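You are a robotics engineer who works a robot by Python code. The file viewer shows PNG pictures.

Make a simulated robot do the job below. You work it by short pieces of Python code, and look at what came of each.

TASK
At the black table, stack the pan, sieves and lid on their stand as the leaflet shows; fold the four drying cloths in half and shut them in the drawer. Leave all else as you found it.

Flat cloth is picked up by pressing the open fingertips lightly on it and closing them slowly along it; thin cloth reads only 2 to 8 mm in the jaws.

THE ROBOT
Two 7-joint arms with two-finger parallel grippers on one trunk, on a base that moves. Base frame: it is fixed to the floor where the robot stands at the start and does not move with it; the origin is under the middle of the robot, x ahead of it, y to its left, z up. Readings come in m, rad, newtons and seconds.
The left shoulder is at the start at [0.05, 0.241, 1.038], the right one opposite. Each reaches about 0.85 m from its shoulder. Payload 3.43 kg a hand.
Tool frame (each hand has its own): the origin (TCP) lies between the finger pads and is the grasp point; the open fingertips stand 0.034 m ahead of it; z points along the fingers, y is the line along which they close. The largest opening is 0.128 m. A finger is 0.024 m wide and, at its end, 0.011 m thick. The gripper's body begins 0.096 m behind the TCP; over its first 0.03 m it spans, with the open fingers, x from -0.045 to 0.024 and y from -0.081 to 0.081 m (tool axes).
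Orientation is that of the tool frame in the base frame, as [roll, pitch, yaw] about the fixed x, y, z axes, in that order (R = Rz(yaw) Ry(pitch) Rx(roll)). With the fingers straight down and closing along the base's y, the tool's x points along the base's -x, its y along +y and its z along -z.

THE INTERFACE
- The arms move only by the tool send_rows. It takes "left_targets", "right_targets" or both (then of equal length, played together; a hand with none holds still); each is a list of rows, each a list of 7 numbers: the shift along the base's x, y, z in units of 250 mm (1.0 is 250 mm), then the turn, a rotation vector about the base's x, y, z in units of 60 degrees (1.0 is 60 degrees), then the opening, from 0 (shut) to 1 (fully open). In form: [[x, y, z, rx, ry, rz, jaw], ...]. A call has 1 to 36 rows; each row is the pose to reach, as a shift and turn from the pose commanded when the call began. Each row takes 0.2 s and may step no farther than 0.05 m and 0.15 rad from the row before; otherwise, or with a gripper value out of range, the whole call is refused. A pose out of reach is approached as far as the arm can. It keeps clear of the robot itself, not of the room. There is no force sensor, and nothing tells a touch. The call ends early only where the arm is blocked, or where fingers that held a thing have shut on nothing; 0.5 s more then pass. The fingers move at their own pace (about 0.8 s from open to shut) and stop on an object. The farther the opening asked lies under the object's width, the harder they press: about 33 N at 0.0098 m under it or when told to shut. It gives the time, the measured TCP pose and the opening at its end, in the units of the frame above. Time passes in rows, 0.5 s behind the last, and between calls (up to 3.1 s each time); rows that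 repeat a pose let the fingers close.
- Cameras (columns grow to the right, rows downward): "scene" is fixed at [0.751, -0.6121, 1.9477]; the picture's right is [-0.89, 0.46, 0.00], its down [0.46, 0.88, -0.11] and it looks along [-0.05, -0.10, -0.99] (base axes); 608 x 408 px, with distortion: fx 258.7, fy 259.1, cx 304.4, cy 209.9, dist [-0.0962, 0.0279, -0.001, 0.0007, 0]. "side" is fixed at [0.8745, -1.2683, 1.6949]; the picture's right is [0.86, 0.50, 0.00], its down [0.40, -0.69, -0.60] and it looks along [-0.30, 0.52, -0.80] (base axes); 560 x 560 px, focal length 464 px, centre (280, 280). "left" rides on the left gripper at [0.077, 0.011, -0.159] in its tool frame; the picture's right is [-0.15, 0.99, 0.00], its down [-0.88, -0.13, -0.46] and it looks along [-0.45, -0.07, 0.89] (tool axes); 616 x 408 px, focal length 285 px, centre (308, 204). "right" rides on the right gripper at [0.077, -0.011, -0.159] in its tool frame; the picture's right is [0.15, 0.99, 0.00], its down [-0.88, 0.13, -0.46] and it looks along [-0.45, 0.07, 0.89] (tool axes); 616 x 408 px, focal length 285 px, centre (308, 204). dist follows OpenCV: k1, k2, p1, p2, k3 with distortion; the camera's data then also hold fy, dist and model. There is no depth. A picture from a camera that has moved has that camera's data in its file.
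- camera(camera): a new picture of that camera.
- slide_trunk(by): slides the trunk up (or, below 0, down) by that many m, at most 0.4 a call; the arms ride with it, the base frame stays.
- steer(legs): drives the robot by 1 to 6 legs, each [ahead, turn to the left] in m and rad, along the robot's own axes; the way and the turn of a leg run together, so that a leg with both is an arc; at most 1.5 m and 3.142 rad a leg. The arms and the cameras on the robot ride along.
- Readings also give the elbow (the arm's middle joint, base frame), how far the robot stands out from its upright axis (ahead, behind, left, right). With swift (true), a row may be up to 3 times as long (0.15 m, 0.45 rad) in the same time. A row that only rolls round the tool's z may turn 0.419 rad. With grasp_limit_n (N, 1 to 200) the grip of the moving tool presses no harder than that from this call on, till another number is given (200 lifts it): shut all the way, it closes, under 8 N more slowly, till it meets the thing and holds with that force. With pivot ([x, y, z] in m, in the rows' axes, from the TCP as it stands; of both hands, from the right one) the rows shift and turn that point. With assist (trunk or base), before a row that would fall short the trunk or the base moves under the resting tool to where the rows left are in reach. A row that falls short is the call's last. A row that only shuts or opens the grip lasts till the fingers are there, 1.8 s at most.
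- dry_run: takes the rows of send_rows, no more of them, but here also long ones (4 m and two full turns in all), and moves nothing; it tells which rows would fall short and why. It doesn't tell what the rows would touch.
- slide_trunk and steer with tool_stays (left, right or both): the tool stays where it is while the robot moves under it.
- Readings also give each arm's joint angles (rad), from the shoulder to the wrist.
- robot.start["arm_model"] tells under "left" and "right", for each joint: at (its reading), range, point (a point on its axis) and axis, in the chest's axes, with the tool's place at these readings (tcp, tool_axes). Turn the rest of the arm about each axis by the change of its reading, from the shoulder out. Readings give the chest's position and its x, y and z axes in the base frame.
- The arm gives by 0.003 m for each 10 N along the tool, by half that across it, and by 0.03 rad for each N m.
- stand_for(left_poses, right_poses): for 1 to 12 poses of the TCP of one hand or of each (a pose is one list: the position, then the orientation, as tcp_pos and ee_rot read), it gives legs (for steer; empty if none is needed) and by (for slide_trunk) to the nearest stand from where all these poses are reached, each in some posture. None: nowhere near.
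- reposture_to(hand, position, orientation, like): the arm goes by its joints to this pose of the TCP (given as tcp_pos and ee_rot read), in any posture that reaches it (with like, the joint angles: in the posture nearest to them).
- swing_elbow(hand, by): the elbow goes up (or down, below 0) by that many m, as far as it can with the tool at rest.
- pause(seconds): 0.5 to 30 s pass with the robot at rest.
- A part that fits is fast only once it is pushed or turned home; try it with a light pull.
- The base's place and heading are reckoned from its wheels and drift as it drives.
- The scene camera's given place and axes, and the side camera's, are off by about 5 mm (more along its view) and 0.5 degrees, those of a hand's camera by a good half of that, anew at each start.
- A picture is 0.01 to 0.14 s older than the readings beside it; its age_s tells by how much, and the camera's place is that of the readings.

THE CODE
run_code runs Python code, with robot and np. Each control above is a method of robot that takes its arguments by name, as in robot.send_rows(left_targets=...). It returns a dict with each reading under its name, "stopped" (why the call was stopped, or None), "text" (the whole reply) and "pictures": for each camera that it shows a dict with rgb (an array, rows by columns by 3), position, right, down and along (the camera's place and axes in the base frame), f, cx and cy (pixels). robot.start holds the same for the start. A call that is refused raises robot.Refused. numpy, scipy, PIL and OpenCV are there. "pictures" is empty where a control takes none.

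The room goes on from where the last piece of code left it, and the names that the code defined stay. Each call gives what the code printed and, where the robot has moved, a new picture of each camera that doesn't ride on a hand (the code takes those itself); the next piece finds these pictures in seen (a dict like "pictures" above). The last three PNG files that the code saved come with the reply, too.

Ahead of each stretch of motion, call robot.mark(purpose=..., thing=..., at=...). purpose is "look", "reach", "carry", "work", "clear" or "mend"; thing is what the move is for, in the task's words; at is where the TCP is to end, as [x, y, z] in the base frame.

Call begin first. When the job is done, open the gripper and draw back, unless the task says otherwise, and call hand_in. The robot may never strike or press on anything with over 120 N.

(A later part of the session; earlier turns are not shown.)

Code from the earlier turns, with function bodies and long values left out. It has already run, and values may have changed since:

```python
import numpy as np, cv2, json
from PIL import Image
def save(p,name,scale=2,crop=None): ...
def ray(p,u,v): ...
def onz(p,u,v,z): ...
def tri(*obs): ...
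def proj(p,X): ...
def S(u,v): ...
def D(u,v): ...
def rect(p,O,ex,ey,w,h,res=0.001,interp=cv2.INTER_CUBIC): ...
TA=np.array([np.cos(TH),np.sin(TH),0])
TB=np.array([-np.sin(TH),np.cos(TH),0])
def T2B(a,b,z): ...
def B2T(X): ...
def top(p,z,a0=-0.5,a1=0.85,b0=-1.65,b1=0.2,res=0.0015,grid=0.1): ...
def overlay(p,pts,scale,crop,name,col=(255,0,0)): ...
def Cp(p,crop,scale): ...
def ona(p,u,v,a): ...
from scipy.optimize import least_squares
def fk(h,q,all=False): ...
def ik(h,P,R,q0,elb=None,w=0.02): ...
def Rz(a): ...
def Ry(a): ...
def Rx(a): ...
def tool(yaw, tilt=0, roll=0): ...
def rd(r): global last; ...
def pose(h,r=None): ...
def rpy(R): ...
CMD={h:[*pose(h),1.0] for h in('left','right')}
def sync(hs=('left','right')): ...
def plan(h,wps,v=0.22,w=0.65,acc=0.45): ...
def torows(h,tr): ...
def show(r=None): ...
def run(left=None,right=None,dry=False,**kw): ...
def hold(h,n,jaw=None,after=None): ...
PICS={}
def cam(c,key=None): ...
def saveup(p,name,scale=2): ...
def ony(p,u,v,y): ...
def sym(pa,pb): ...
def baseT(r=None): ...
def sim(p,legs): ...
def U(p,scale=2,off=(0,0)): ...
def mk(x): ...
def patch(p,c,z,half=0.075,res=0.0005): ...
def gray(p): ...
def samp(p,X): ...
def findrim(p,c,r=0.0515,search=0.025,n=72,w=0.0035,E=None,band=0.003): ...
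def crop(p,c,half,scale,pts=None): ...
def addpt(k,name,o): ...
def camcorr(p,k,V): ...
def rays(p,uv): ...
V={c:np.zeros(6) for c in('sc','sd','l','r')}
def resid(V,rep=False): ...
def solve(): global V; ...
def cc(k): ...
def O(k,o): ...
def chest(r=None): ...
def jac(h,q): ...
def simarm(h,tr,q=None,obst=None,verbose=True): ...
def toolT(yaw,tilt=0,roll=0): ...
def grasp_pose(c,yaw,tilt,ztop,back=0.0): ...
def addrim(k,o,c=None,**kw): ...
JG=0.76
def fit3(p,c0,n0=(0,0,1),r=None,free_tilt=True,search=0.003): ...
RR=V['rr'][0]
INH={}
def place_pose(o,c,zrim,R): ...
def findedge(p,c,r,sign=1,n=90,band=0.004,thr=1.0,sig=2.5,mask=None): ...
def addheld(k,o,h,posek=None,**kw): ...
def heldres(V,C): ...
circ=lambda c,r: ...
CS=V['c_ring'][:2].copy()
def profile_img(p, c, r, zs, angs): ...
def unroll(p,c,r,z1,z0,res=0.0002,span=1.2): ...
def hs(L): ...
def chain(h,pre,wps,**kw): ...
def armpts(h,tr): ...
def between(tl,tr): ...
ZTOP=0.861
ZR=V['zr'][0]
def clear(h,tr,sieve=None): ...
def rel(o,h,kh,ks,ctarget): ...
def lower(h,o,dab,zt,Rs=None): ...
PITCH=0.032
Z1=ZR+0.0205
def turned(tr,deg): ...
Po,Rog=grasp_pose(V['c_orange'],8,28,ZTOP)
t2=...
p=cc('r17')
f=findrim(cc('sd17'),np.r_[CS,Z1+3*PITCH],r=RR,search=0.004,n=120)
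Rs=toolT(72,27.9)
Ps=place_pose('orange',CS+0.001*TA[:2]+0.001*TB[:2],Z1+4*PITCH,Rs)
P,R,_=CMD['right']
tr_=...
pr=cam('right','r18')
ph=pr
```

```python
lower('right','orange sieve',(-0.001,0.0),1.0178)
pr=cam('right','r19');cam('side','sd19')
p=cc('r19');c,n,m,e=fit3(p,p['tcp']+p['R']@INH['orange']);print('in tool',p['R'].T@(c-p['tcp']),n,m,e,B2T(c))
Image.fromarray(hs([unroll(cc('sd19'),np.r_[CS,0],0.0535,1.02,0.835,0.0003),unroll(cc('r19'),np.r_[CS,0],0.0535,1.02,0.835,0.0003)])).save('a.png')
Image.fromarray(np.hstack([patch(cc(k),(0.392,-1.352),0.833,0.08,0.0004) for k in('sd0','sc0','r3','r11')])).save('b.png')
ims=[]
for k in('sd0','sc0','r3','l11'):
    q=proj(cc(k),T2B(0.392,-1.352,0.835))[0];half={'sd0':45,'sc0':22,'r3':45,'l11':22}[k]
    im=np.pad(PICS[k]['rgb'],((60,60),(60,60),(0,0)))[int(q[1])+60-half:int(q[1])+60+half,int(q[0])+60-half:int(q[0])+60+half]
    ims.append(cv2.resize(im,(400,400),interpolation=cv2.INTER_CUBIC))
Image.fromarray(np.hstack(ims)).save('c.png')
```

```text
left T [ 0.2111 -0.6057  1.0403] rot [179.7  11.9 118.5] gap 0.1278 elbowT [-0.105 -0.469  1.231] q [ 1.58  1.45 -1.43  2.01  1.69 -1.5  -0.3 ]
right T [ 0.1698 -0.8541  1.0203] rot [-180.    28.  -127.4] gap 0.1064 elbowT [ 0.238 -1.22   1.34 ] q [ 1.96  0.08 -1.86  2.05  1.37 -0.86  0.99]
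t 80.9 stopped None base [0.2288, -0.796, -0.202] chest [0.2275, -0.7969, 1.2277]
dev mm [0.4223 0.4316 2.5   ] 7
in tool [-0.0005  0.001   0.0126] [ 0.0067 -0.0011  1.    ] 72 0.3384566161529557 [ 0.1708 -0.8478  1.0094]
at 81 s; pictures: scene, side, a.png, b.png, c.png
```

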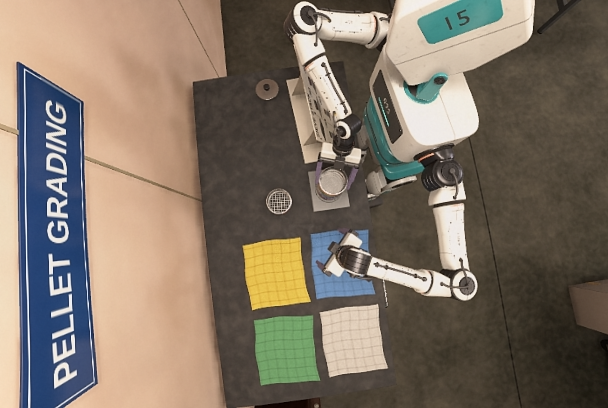

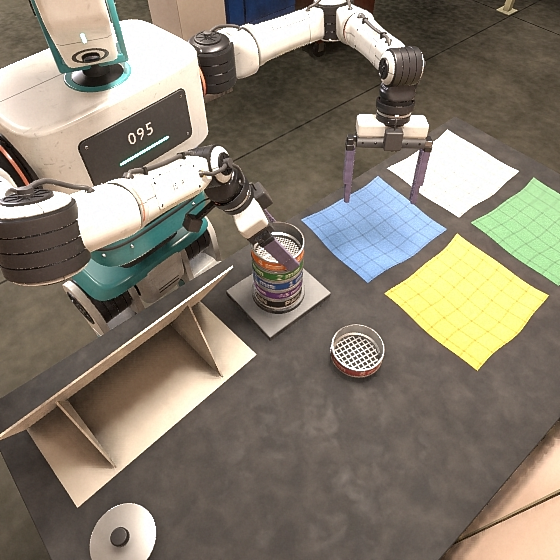

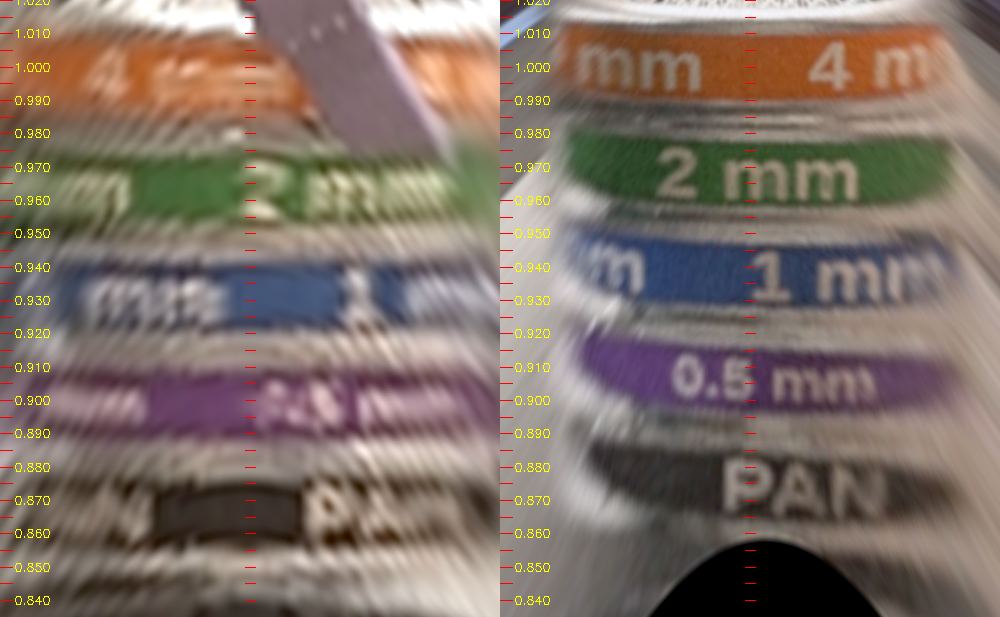

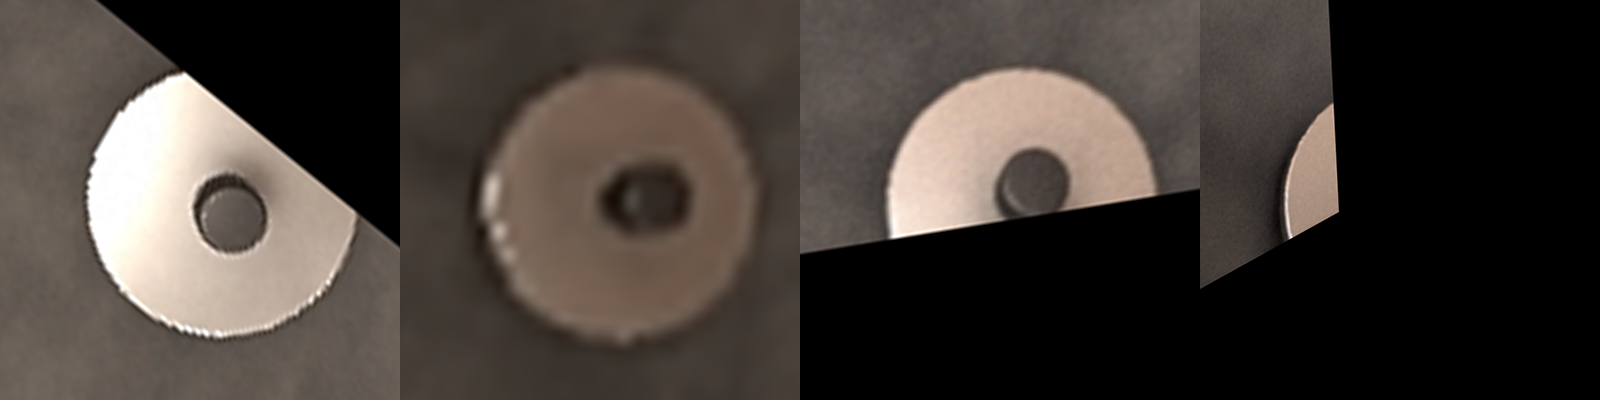

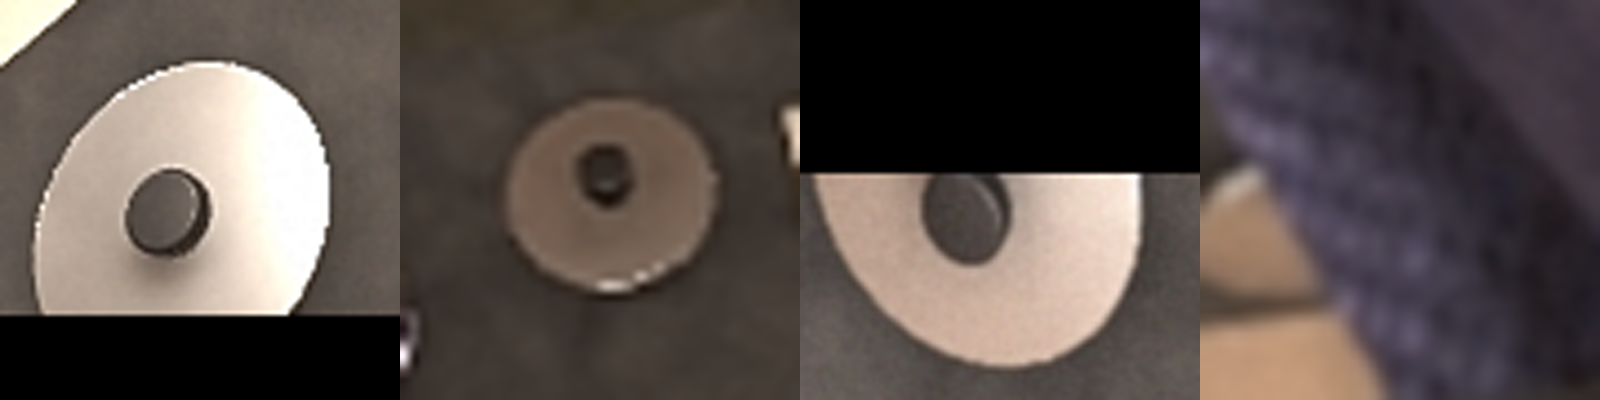

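```python
P,R,_=CMD['right'];P=P+[0,0,0.0015]
CL=T2B(0.391,-1.3615,0);Rl=toolT(15,0);Pl=CL+[0,0,0.872]
tr_=chain('right',[(P,R,1.0)]*3,[(P+[0,0,0.055],R,1,0.15),(T2B(0.29,-0.90,1.10),toolT(55,20),0.9),(T2B(0.40,-1.12,1.06),toolT(28,5),0.7),(Pl+[0,0,0.11]+0.005*TA+0.02*TB,Rl,0.55),(Pl+[0,0,0.065],Rl,0.5,0.15)])
simarm('right',tr_);clear('right',tr_)
simarm('right',chain('right',tr_,[(Pl,Rl)]));clear('right',chain('right',tr_,[(Pl,Rl)])[len(tr_):])
sync(['left']);Pr,Rr=grasp_pose(V['c_red'],-15,0,ZTOP)
tl_=chain('left',hold('left',11),[(Pr+[0,0,0.10]-0.01*TA+0.015*TB,Rr,1),(Pr,Rr,1,0.12)])
tl_+=hold('left',1,after=tl_)+hold('left',3,JG,tl_)
simarm('left',tl_);between(tl_,tr_)
INH['red']=Rr.T@(np.r_[V['c_red'],ZR]-Pr);Rs=toolT(-60,0);Ps=place_pose('red',CS,Z1+5*PITCH,Rs)
t2=chain('left',tl_,[(Pr+[0,0,0.12],Rr),(T2B(0.31,-0.83,1.085),toolT(-35,0)),(Ps+[0,0,0.055]+0.03*TA,Rs),(Ps+[0,0,0.04],Rs,None,0.1),(Ps,Rs)])
simarm('left',t2);clear('left',t2[len(tl_):]);run(left=t2,right=tr_,dry=True)
```

```text
right 23 rows; arm clr 0.083 hand clr 0.041 err 0.0000 q [ 1.9   1.09 -2.19  1.59  1.72 -1.24  0.31] elbowT [ 0.141 -1.499  1.267] lim margin 0.38
 easel {'upper': (0.179, 22), 'fore': (0.084, 22), 'wrist': (0.064, 0), 'body': (0.041, 0), 'cam': (0.043, 22), 'f+': (0.078, 10), 'f-': (0.056, 0)} part 0.054 other arm 0.139 chest 0.047
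right 27 rows; arm clr 0.042 hand clr 0.040 err 0.0000 q [ 1.75  1.04 -2.22  1.53  1.7  -1.08  0.31] elbowT [ 0.157 -1.489  1.246] lim margin 0.34
 easel {'upper': (0.158, 3), 'fore': (0.048, 3), 'wrist': (0.069, 0), 'body': (0.103, 0), 'cam': (0.04, 1), 'f+': (0.123, 0), 'f-': (0.154, 0)} part 0.157 other arm 0.366 chest 0.260
left 28 rows; arm clr 0.184 hand clr 0.148 err 0.0000 q [ 1.36  0.37 -1.63  1.2   1.44 -1.38  0.44] elbowT [ 0.155 -0.647  1.165] lim margin 0.63
arm-arm min 0.139 at row 5 of 28
left 44 rows; arm clr 0.184 hand clr 0.085 err 0.0000 q [ 1.63  0.7  -1.42  2.24  1.73 -1.69  0.36] elbowT [ 0.102 -0.562  1.246] lim margin 0.28
 easel {'upper': (0.297, 1), 'fore': (0.185, 0), 'wrist': (0.115, 15), 'body': (0.116, 15), 'cam': (0.182, 15), 'f+': (0.155, 13), 'f-': (0.085, 8)} part 0.083 other arm -0.048 chest 0.069
44 rows; every row is in reach
at 81 s; pictures: scene, side
```

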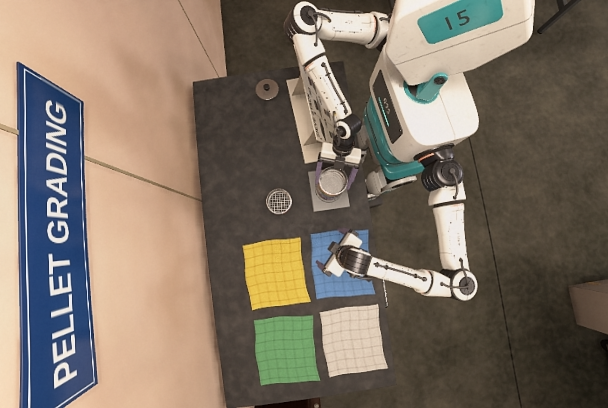

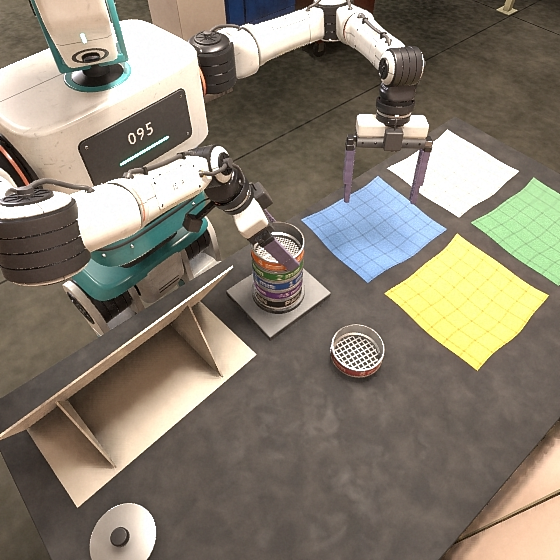

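```python
Rl=toolT(30,0)
tr_=chain('right',[(P,R,1.0)]*3,[(P+[0,0,0.055],R,1,0.15),(T2B(0.29,-0.90,1.10),toolT(55,20),0.9),(T2B(0.41,-1.12,1.06),toolT(36,5),0.7),(Pl+[0,0,0.11]+0.008*TA+0.02*TB,Rl,0.55),(Pl+[0,0,0.065],Rl,0.5,0.15)])
clear('right',tr_)
robot.mark(purpose='reach',thing='red sieve and lid',at=Pr.tolist())
run(left=tl_,right=tr_);show()
pr=cam('right','r20');pl=cam('left','l20');cam('side','sd20');saveup(pr,'r.png');saveup(pl,'l.png',1.5)
p=cc('l20');f=findrim(p,np.r_[V['c_red'],ZR],r=RR,search=0.003,n=120);print(B2T(f[0]),f[1],B2T(np.r_[V['c_red'],0]))
INH['red']=p['R'].T@(f[0]-p['tcp']);print(INH['red'])
f=findrim(cc('sd20'),np.r_[CS,Z1+4*PITCH],r=RR,search=0.004,n=120);print('orange by side',B2T(f[0]),f[1],len(f[2]),f[3])
```

```text
easel {'upper': (0.177, 22), 'fore': (0.082, 22), 'wrist': (0.064, 0), 'body': (0.041, 0), 'cam': (0.053, 22), 'f+': (0.079, 10), 'f-': (0.056, 0)} part 0.056 other arm 0.139 chest 0.047
left T [ 0.3923 -0.8219  0.8691] rot [-179.9   -0.2  145.5] gap 0.1069 elbowT [ 0.156 -0.647  1.165] q [ 1.36  0.36 -1.63  1.19  1.44 -1.38  0.44]
right T [ 0.3907 -1.3622  0.9372] rot [-179.9    0.1 -169.6] gap 0.0655 elbowT [ 0.139 -1.502  1.259] q [ 1.85  1.11 -2.12  1.59  1.69 -1.27  0.05]
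t 87.9 stopped None base [0.2288, -0.7959, -0.202] chest [0.2272, -0.7966, 1.2264]
[ 0.3927 -0.8226  0.8603] 0.05215584208650124 [ 0.3919 -0.8222  0.    ]
[-0.0006 -0.0006  0.0088]
orange by side [ 0.1688 -0.8506  1.0088] 0.05198934264617403 89 0.43724310352496953
at 88 s; pictures: scene, side, r.png, l.png
```

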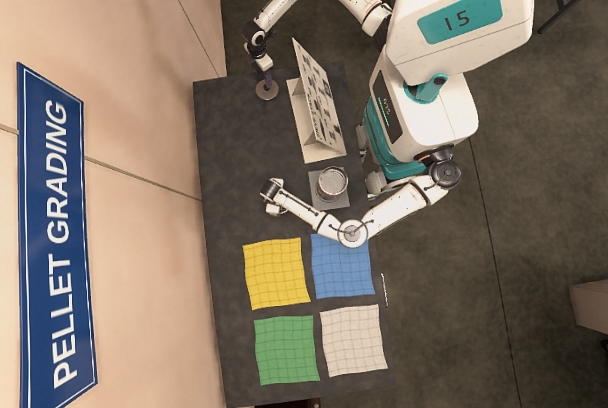

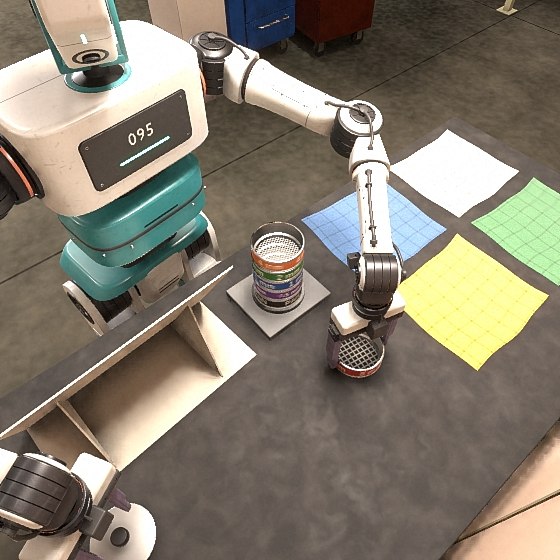

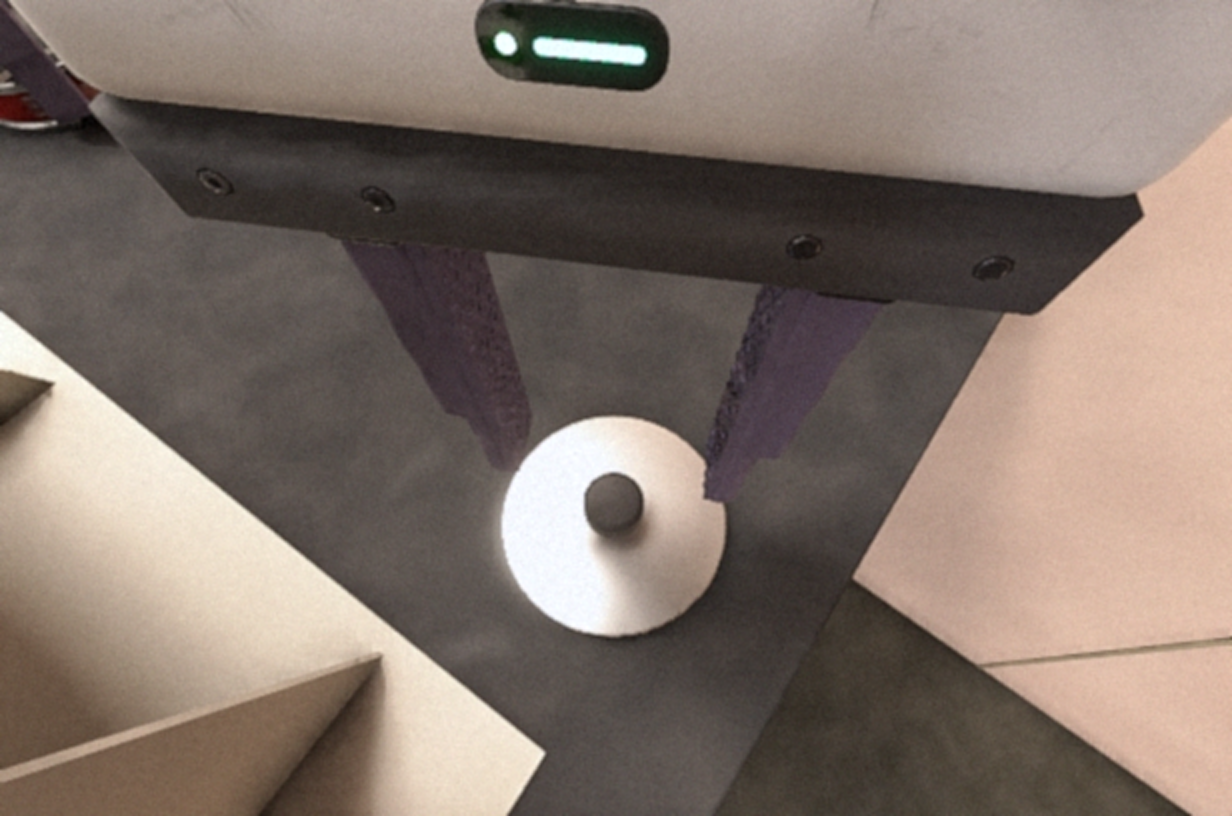

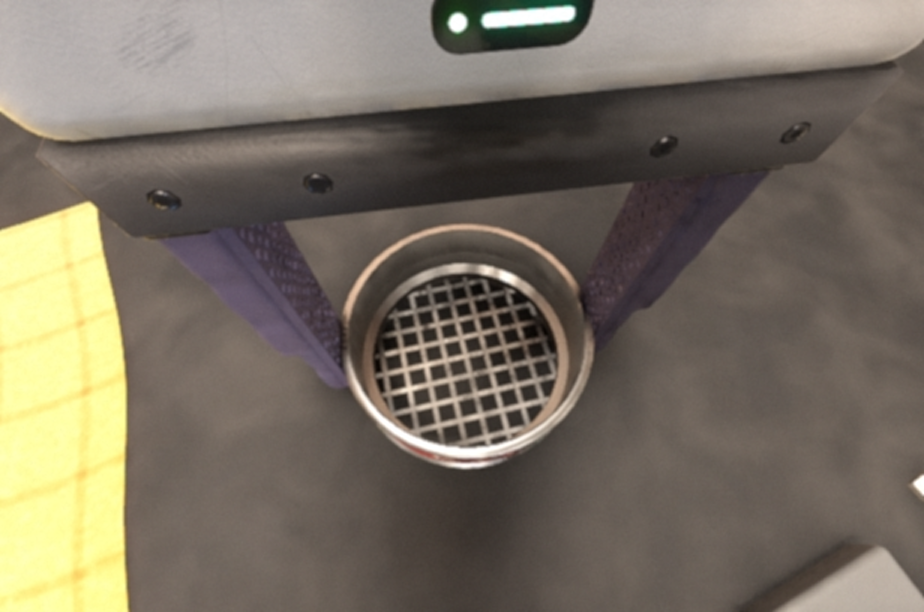

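```python
obs={}
for k in('r20','sd0','r3','sc0'):
    f=findedge(cc(k),CL+[0,0,0.833],0.0535,sign=-1,thr=1.0,sig=3);obs[k]=f[2];print(k,B2T(f[0]),f[1],len(f[2]),f[3])
def fitcirc(obs,x0):
    def res(x):
        o=[]
        for k,uv in obs.items():
            p=cc(k);d=rays(p,uv);t=(x[2]-p['position'][2])/d[:,2];X=p['position']+d*t[:,None]
            o.append((np.linalg.norm(X[:,:2]-x[:2],axis=1)-x[3])/t*p['f'])
        return np.concatenate(o)
    r=least_squares(res,x0,loss='soft_l1',f_scale=0.4,x_scale=.001);return r.x,np.std(r.fun)
x,e=fitcirc(obs,np.r_[CL[:2],0.833,0.0535]);print('plate',B2T(x[:3]),x[3],e);LID=x
R=U(PICS['r20']);X,e=tri(O('r20',R(613.5,501)),O('sd0',D(236.5,1075)),O('sc0',S(290,200)));print('knob top',B2T(X),e)
ims=[]
for k,half,scl in(('r20',25,10),('sd0',14,18),('sc0',8,31),('r3',16,16)):
    p=cc(k);q=proj(p,np.r_[LID[:2],0.845])[0];x0,y0=int(q[0])-half,max(0,int(q[1])-half)
    im=cv2.resize(np.ascontiguousarray(p['rgb'][y0:y0+2*half,x0:x0+2*half]),None,fx=scl,fy=scl,interpolation=cv2.INTER_CUBIC);im=(255*(im/255.)**0.7).astype(np.uint8)
    for z,col in((LID[2],(0,0,255)),(X[2],(255,0,0))):
        qq=(proj(p,circ(np.r_[LID[:2],z],0.0135))-[x0,y0]+.5)*scl;cv2.polylines(im,[qq.astype(np.int32)],False,col,1)
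    ims.append(im)
Image.fromarray(hs(ims)).save('a.png')
```

```text
r20 [ 0.3892 -1.3619  0.833 ] 0.053519814717459306 85 0.14574169008678525
sd0 [ 0.3916 -1.3607  0.833 ] 0.05376070926873996 58 0.25443846280883736
r3 [ 0.3906 -1.3607  0.833 ] 0.05378478353102763 48 0.1903273996346396
sc0 [ 0.3907 -1.3598  0.833 ] 0.05383966095185058 54 0.4350303096293761
plate [ 0.3903 -1.3613  0.8294] 0.05429101611251073 0.3624093213579737
knob top [ 0.3905 -1.3621  0.8503] [0.001  0.0014 0.0009]
at 88 s; pictures: none, as the robot has not moved
```

View /workdir/runs/start0/a.png

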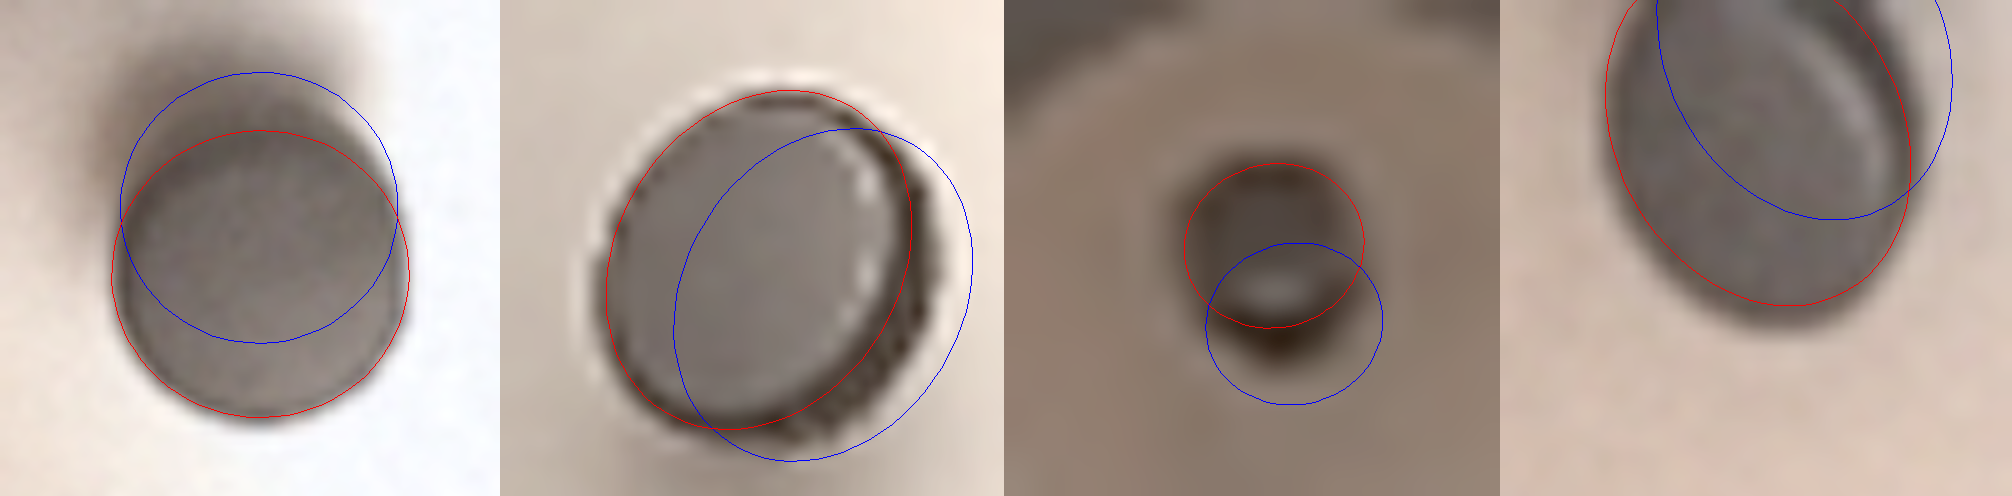

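```python
sync()
Pl=np.r_[LID[:2],0.870]
tr_=plan('right',[(Pl,Rl,0.42,0.08)]);JL=0.12
tr_+=hold('right',1,after=tr_)+hold('right',4,JL,tr_)
INH['red']=np.array([-0.0003,-0.0003,0.0088]);Rs=toolT(-60,-0.2);Ps=place_pose('red',CS+0.0007*TB[:2],Z1+5*PITCH,Rs);print(B2T(Ps))
P,R,_=CMD['left']
tl_=plan('left',[(P+[0,0,0.12],R),(T2B(0.32,-0.83,1.085),toolT(-35,0)),(Ps+[0,0,0.055]+0.03*TA,Rs),(Ps+[0,0,0.04],Rs,None,0.1)])
print('min gap to stack',min(max(np.linalg.norm(p[:2]-CS)-0.11,p[2]-0.049-1.01) for p,_,_ in tl_))
robot.mark(purpose='carry',thing='red sieve (right hand grips the lid)',at=Ps.tolist())
run(left=tl_,right=tr_);show()
pr=cam('right','r21');pl=cam('left','l21');cam('side','sd21');saveup(pr,'r.png',1.5);saveup(pl,'l.png',1.5)
d=rel('red','left','l21','sd21',np.r_[CS,Z1+4*PITCH])
ph=pl;overlay(cc('sd21'),[circ(ph['tcp']+ph['R']@INH['red'],RR),circ(np.r_[CS,Z1+4*PITCH],RR)],8,(225,185,335,295),'a.png')
```

```text
[ 0.1702 -0.851   1.0496]
min gap to stack 0.030641640557407923
left T [ 0.1708 -0.8515  1.0889] rot [-180.    -0.2  100.3] gap 0.1069 elbowT [ 0.104 -0.566  1.264] q [ 1.7   0.68 -1.34  2.19  1.84 -1.76  0.36]
right T [ 0.3906 -1.3608  0.8693] rot [ 179.9   -0.2 -169.6] gap 0.0265 elbowT [ 0.155 -1.49   1.24 ] q [ 1.71  1.04 -2.17  1.52  1.68 -1.1   0.05]
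t 91.0 stopped None base [0.2288, -0.7959, -0.202] chest [0.2277, -0.7967, 1.2267]
l21 held [ 0.1706 -0.8527  1.0801] 95 0.0522 (model [ 0.1707 -0.8519  1.0801] ) below [ 0.1687 -0.8521  1.0088] 54 0.0526 held-below mm [ 1.8 -0.6]
sd21 held [ 0.17   -0.8514  1.0801] 69 0.0521 (model [ 0.1707 -0.8519  1.0801] ) below [ 0.1687 -0.851   1.0088] 58 0.052 held-below mm [ 1.3 -0.4]
held 3d in tool [-0.0007 -0.0009  0.0081] model [-0.0003 -0.0003  0.0088] normal [-0.0019 -0.0081  1.    ]
at 91 s; pictures: scene, side, r.png, l.png, a.png
```

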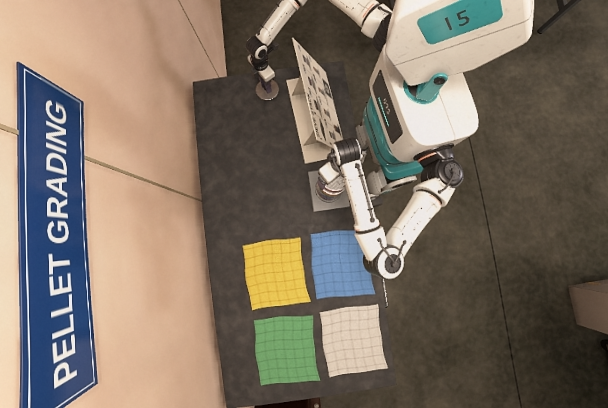

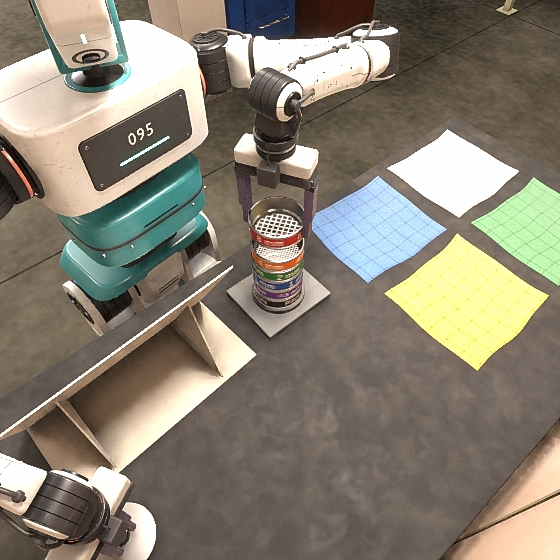

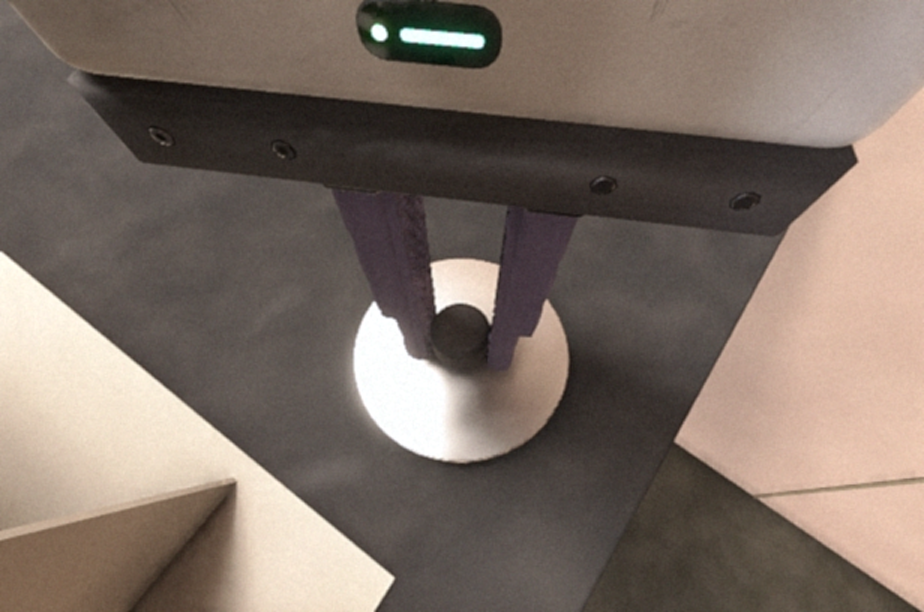

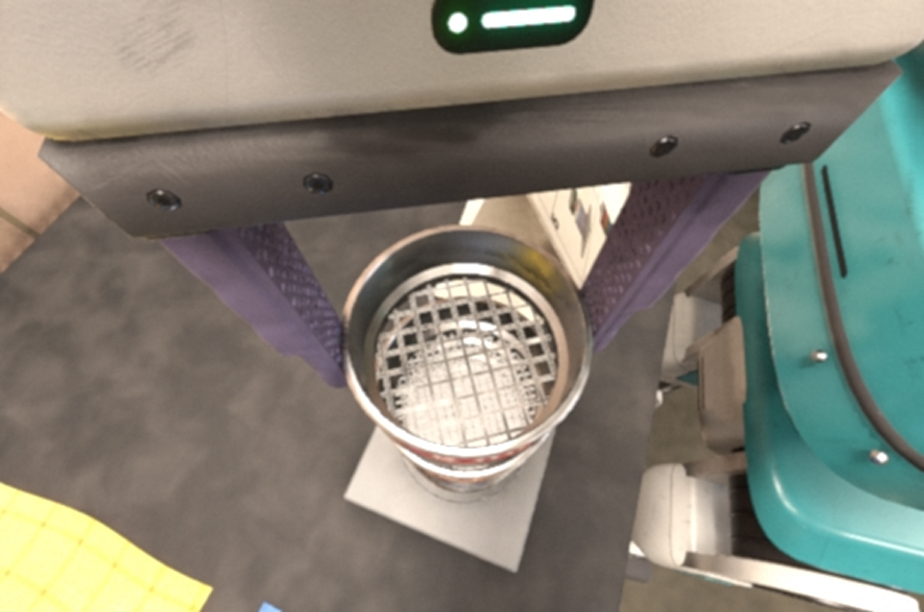

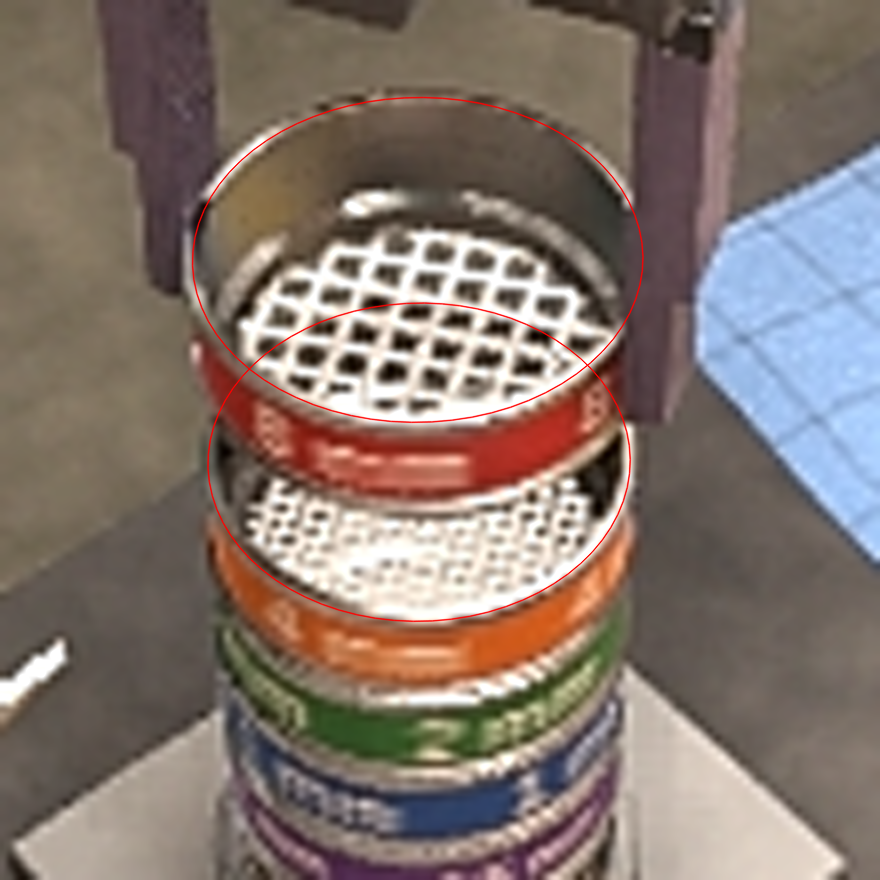

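```python
lower('left','red sieve',(-0.0013,0.0005),1.0488)
pl=cam('left','l22');cam('side','sd22')
p=cc('l22');c,n,m,e=fit3(p,p['tcp']+p['R']@INH['red']);print('in tool',p['R'].T@(c-p['tcp']),n,m,e,B2T(c))
Image.fromarray(unroll(cc('sd22'),np.r_[CS,0],0.0535,1.055,0.835,0.0003)).save('a.png')
p=cc('r21');f=findedge(p,LID[:3],LID[3],sign=-1,thr=1.0,sig=3);print('lid held',B2T(f[0]),f[1],len(f[2]),f[3]);INH['lid']=p['R'].T@(f[0]-p['tcp']);print(INH['lid'])
```

```text
left T [ 0.1696 -0.8511  1.0501] rot [-179.8   -0.2  100.4] gap 0.1069 elbowT [ 0.101 -0.561  1.247] q [ 1.64  0.7  -1.42  2.23  1.74 -1.69  0.36]
right T [ 0.3907 -1.361   0.8693] rot [ 179.9   -0.1 -169.6] gap 0.0265 elbowT [ 0.155 -1.49   1.24 ] q [ 1.71  1.04 -2.17  1.52  1.68 -1.1   0.05]
t 92.6 stopped None base [0.2288, -0.7959, -0.202] chest [0.2276, -0.7968, 1.2267]
dev mm [ 0.0899 -0.0807  1.3   ] 7
in tool [-0.0006 -0.0009  0.0085] [-0.0098  0.007   0.9999] 102 0.3672645294618959 [ 0.1691 -0.8521  1.0416]
lid held [ 0.3899 -1.3604  0.8294] 0.054271146039740856 72 0.1380324611674163
[0.0003 0.0007 0.0399]
at 93 s; pictures: scene, side, a.png
```

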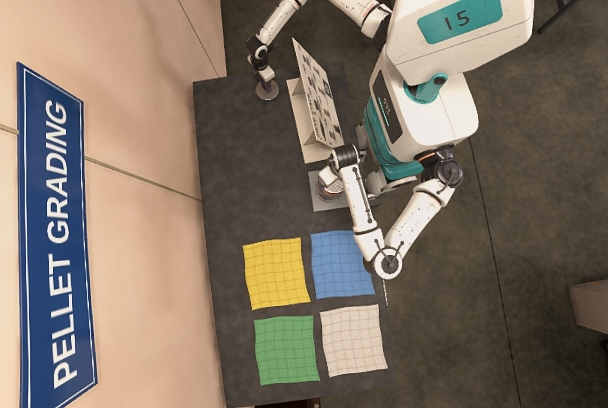

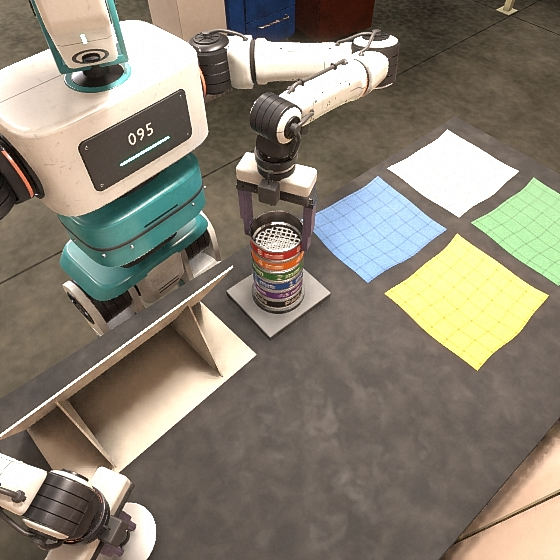

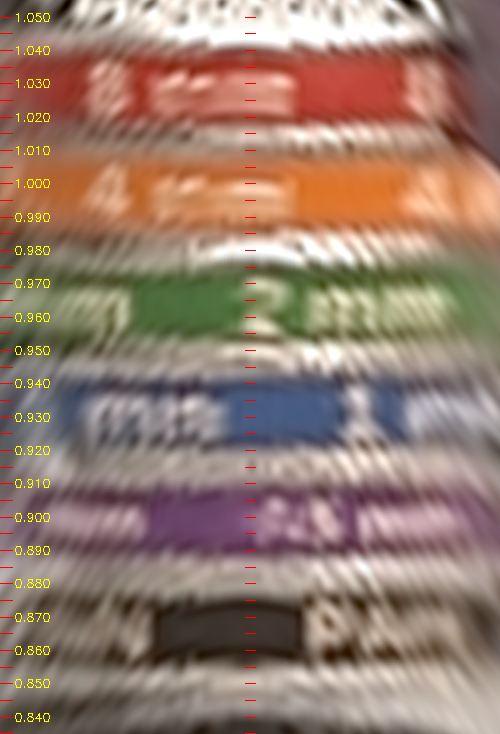

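```python
P,R,_=CMD['left'];P=P+[0,0,0.0005]
tl_=chain('left',[(P,R,1.0)]*3,[(P+[0,0,0.055],R,1,0.15),(T2B(0.20,-0.72,1.115),toolT(-70,10)),(T2B(0.22,-0.60,1.08),toolT(-80,22))])
simarm('left',tl_)
sync(['right']);P,R,_=CMD['right']
CT=T2B(0.1697,-0.8508,0)
Rs=toolT(62,-0.1);Ps=np.r_[(CT-Rs@INH['lid'])[:2],1.0818];print(B2T(Ps))
tr_=chain('right',hold('right',3),[(P+[0,0,0.10]+0.005*TA,R),(T2B(0.41,-1.17,1.07),toolT(38,0)),(T2B(0.33,-0.94,1.135),toolT(52,0)),(Ps+[0,0,0.052]+0.03*TA-0.005*TB,Rs),(Ps+[0,0,0.035],Rs,None,0.1)])
full=chain('right',tr_,[(Ps,Rs)]);simarm('right',full);clear('right',full);between(tl_,tr_);run(left=tl_,right=full,dry=True)
```

```text
left 14 rows; arm clr 0.198 hand clr 0.110 err 0.0000 q [ 1.47  1.38 -1.23  1.73  1.95 -1.66 -1.12] elbowT [-0.084 -0.471  1.226] lim margin 0.35
[ 0.1705 -0.8508  1.0818]
right 27 rows; arm clr 0.038 hand clr 0.051 err 0.0000 q [ 2.07 -0.18 -1.73  1.51  2.09 -1.37  0.66] elbowT [ 0.204 -1.145  1.368] lim margin 0.22
 easel {'upper': (0.147, 1), 'fore': (0.038, 0), 'wrist': (0.093, 2), 'body': (0.085, 5), 'cam': (0.051, 4), 'f+': (0.074, 15), 'f-': (0.088, 26)} part 0.061 other arm -0.092 chest 0.082
arm-arm min 0.136 at row 23 of 24
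27 rows; every row is in reach
at 93 s; pictures: scene, side
```

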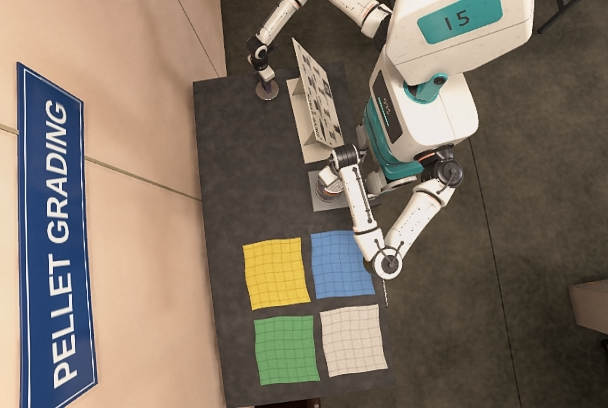

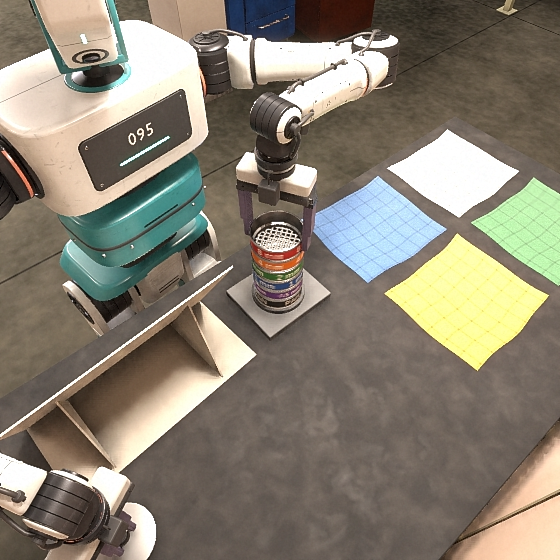

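```python
P,R,_=CMD['left'];P=P+[0,0,0.0005]
tl_=chain('left',[(P,R,1.0)]*3,[(P+[0,0,0.055],R,1,0.15),(T2B(0.195,-0.76,1.125),toolT(-72,14)),(T2B(0.21,-0.66,1.125),toolT(-85,34))])
simarm('left',tl_);between(tl_,tr_)
robot.mark(purpose='carry',thing='lid',at=Ps.tolist())
run(left=tl_,right=tr_);show()
pr=cam('right','r23');pl=cam('left','l23');cam('side','sd23');saveup(pr,'r.png',1.5);saveup(pl,'l.png',2)
ch=pr['tcp']+pr['R']@INH['lid']
for k in('r23','sd23'):
    f=findedge(cc(k),ch,LID[3],sign=-1,thr=1.0,sig=3);print(k,'lid',B2T(f[0]),f[1],len(f[2]),f[3],'model',B2T(ch))
for k in('r23','sd23','l23'):
    f=findrim(cc(k),np.r_[CT[:2],Z1+5*PITCH],r=RR,search=0.003,n=120)
    if f: print(k,'red',B2T(f[0]),f[1],len(f[2]),f[3])
overlay(cc('sd23'),[circ(ch,LID[3]),circ(np.r_[CT[:2],Z1+5*PITCH],RR)],8,(225,175,335,285),'a.png')
```

```text
left 13 rows; arm clr 0.198 hand clr 0.110 err 0.0000 q [ 1.45  1.37 -1.14  1.78  2.17 -1.64 -1.1 ] elbowT [-0.081 -0.471  1.226] lim margin 0.36
arm-arm min 0.111 at row 22 of 24
left T [ 0.2102 -0.6597  1.1254] rot [-179.9   34.1   75.6] gap 0.1278 elbowT [-0.08  -0.471  1.224] q [ 1.42  1.36 -1.1   1.78  2.16 -1.65 -1.1 ]
right T [ 0.17   -0.8509  1.1173] rot [ 179.9   -0.1 -137.3] gap 0.0265 elbowT [ 0.201 -1.149  1.376] q [ 2.09 -0.17 -1.66  1.47  2.1  -1.46  0.64]
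t 98.4 stopped None base [0.2288, -0.7959, -0.202] chest [0.2277, -0.7967, 1.2273]
r23 lid [ 0.1692 -0.8505  1.0774] 0.054149256206580995 60 0.24141442495741894 model [ 0.1692 -0.8508  1.0774]
sd23 lid [ 0.167  -0.851   1.0774] 0.053763419607319105 56 0.2853488127857425 model [ 0.1692 -0.8508  1.0774]
r23 red [ 0.1734 -0.837   1.0408] 0.06157869754703697 20 0.2127792676531355
sd23 red [ 0.1722 -0.8497  1.0408] 0.04854380099889419 37 0.4607705511536797
l23 red [ 0.1689 -0.853   1.0408] 0.05237107158451198 49 0.3143503375534518
at 98 s; pictures: scene, side, r.png, l.png, a.png
```

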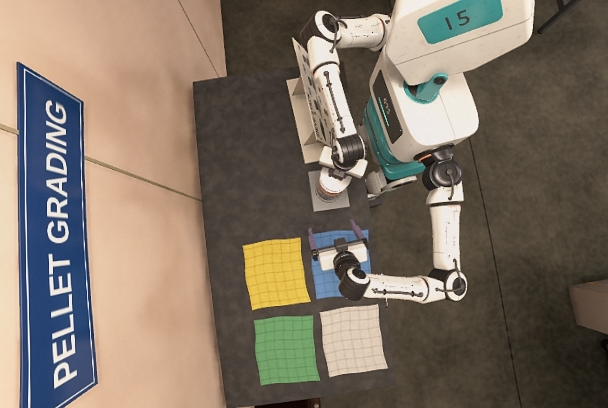

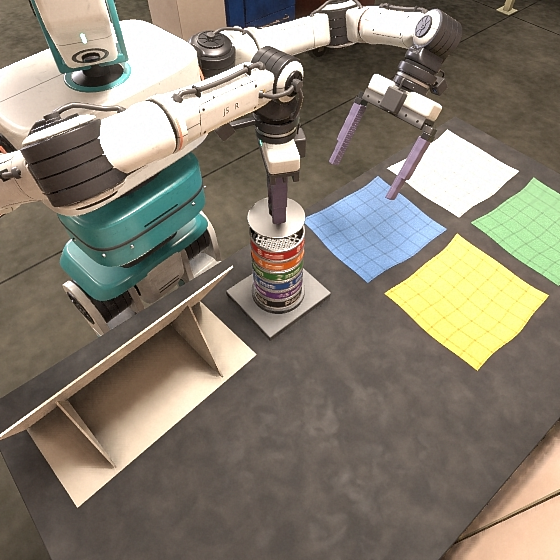

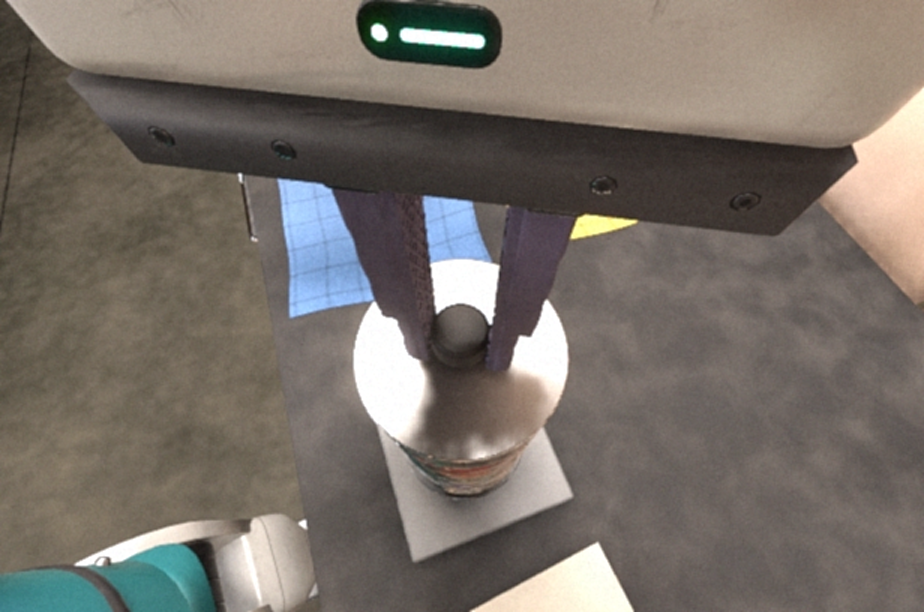

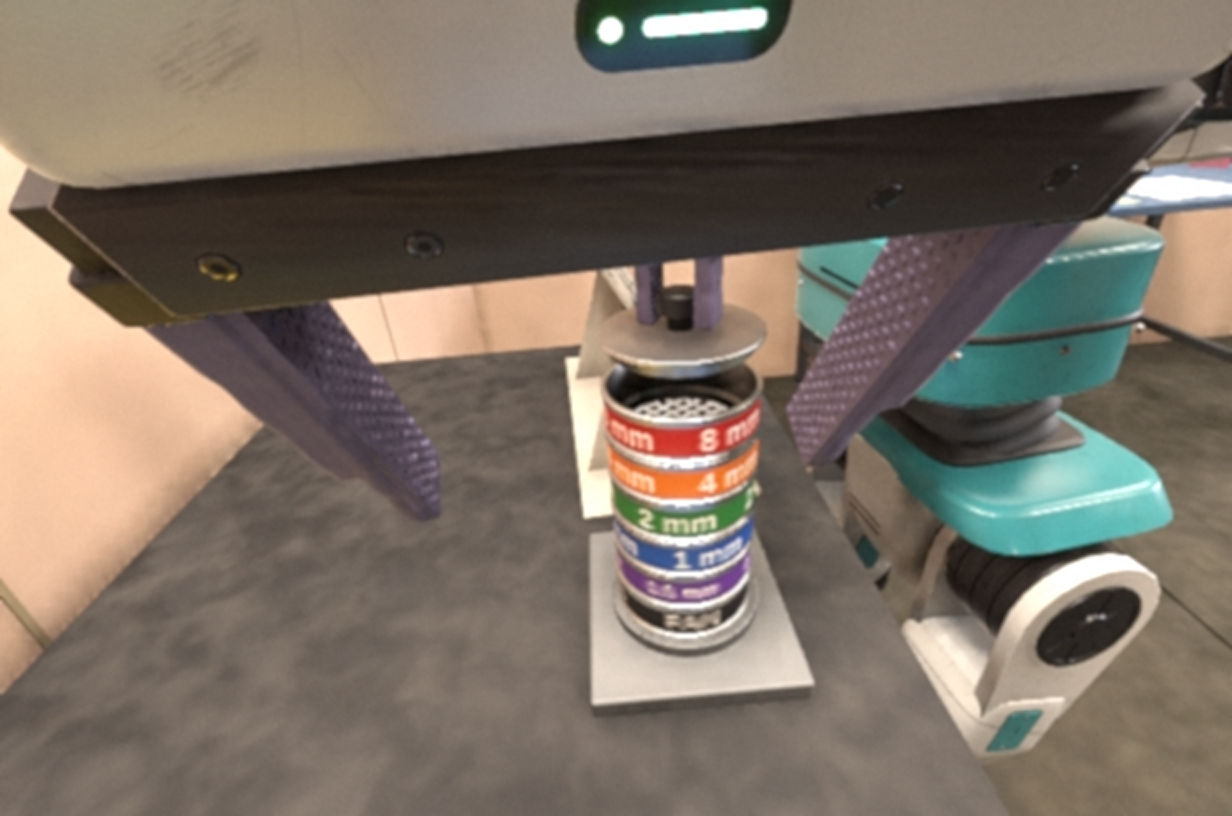

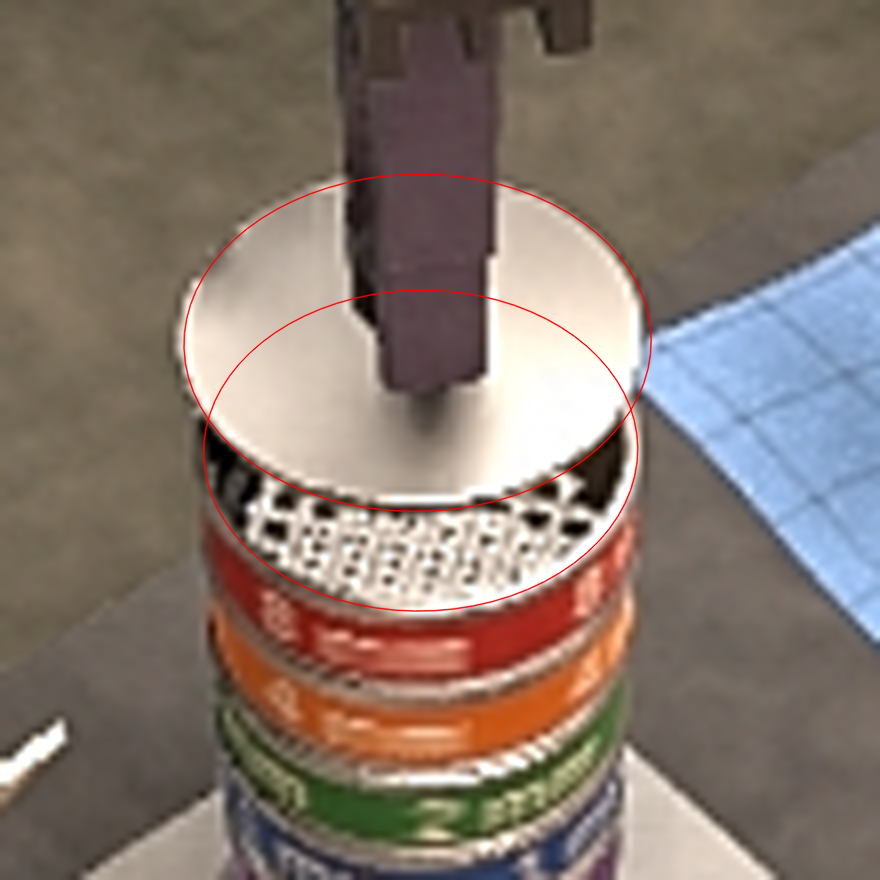

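```python
lower('right','lid',(0.001,0.0),1.0795)
pl=cam('left','l24');cam('side','sd24');pr=cam('right','r24')
save(pl['rgb'][::-1,::-1],'l.png',5,(270,120,420,360))
Image.fromarray(hs([unroll(cc('sd24'),np.r_[CT[:2],0],0.0535,1.06,0.835,0.0003),unroll(cc('l24'),np.r_[CT[:2],0],0.0535,1.06,0.835,0.0003)])).save('a.png')
```

```text
left T [ 0.2098 -0.6599  1.1257] rot [-179.9   34.1   75.6] gap 0.1278 elbowT [-0.08  -0.471  1.224] q [ 1.43  1.36 -1.1   1.78  2.16 -1.65 -1.09]
right T [ 0.1717 -0.8508  1.0833] rot [ 179.8   -0.1 -137.3] gap 0.0265 elbowT [ 0.207 -1.146  1.363] q [ 2.05 -0.18 -1.72  1.51  2.07 -1.39  0.66]
t 100.0 stopped None base [0.2288, -0.796, -0.202] chest [0.2272, -0.7969, 1.2269]
dev mm [0.6751 0.0642 3.8   ] 7
at 100 s; pictures: scene, side, l.png, a.png
```

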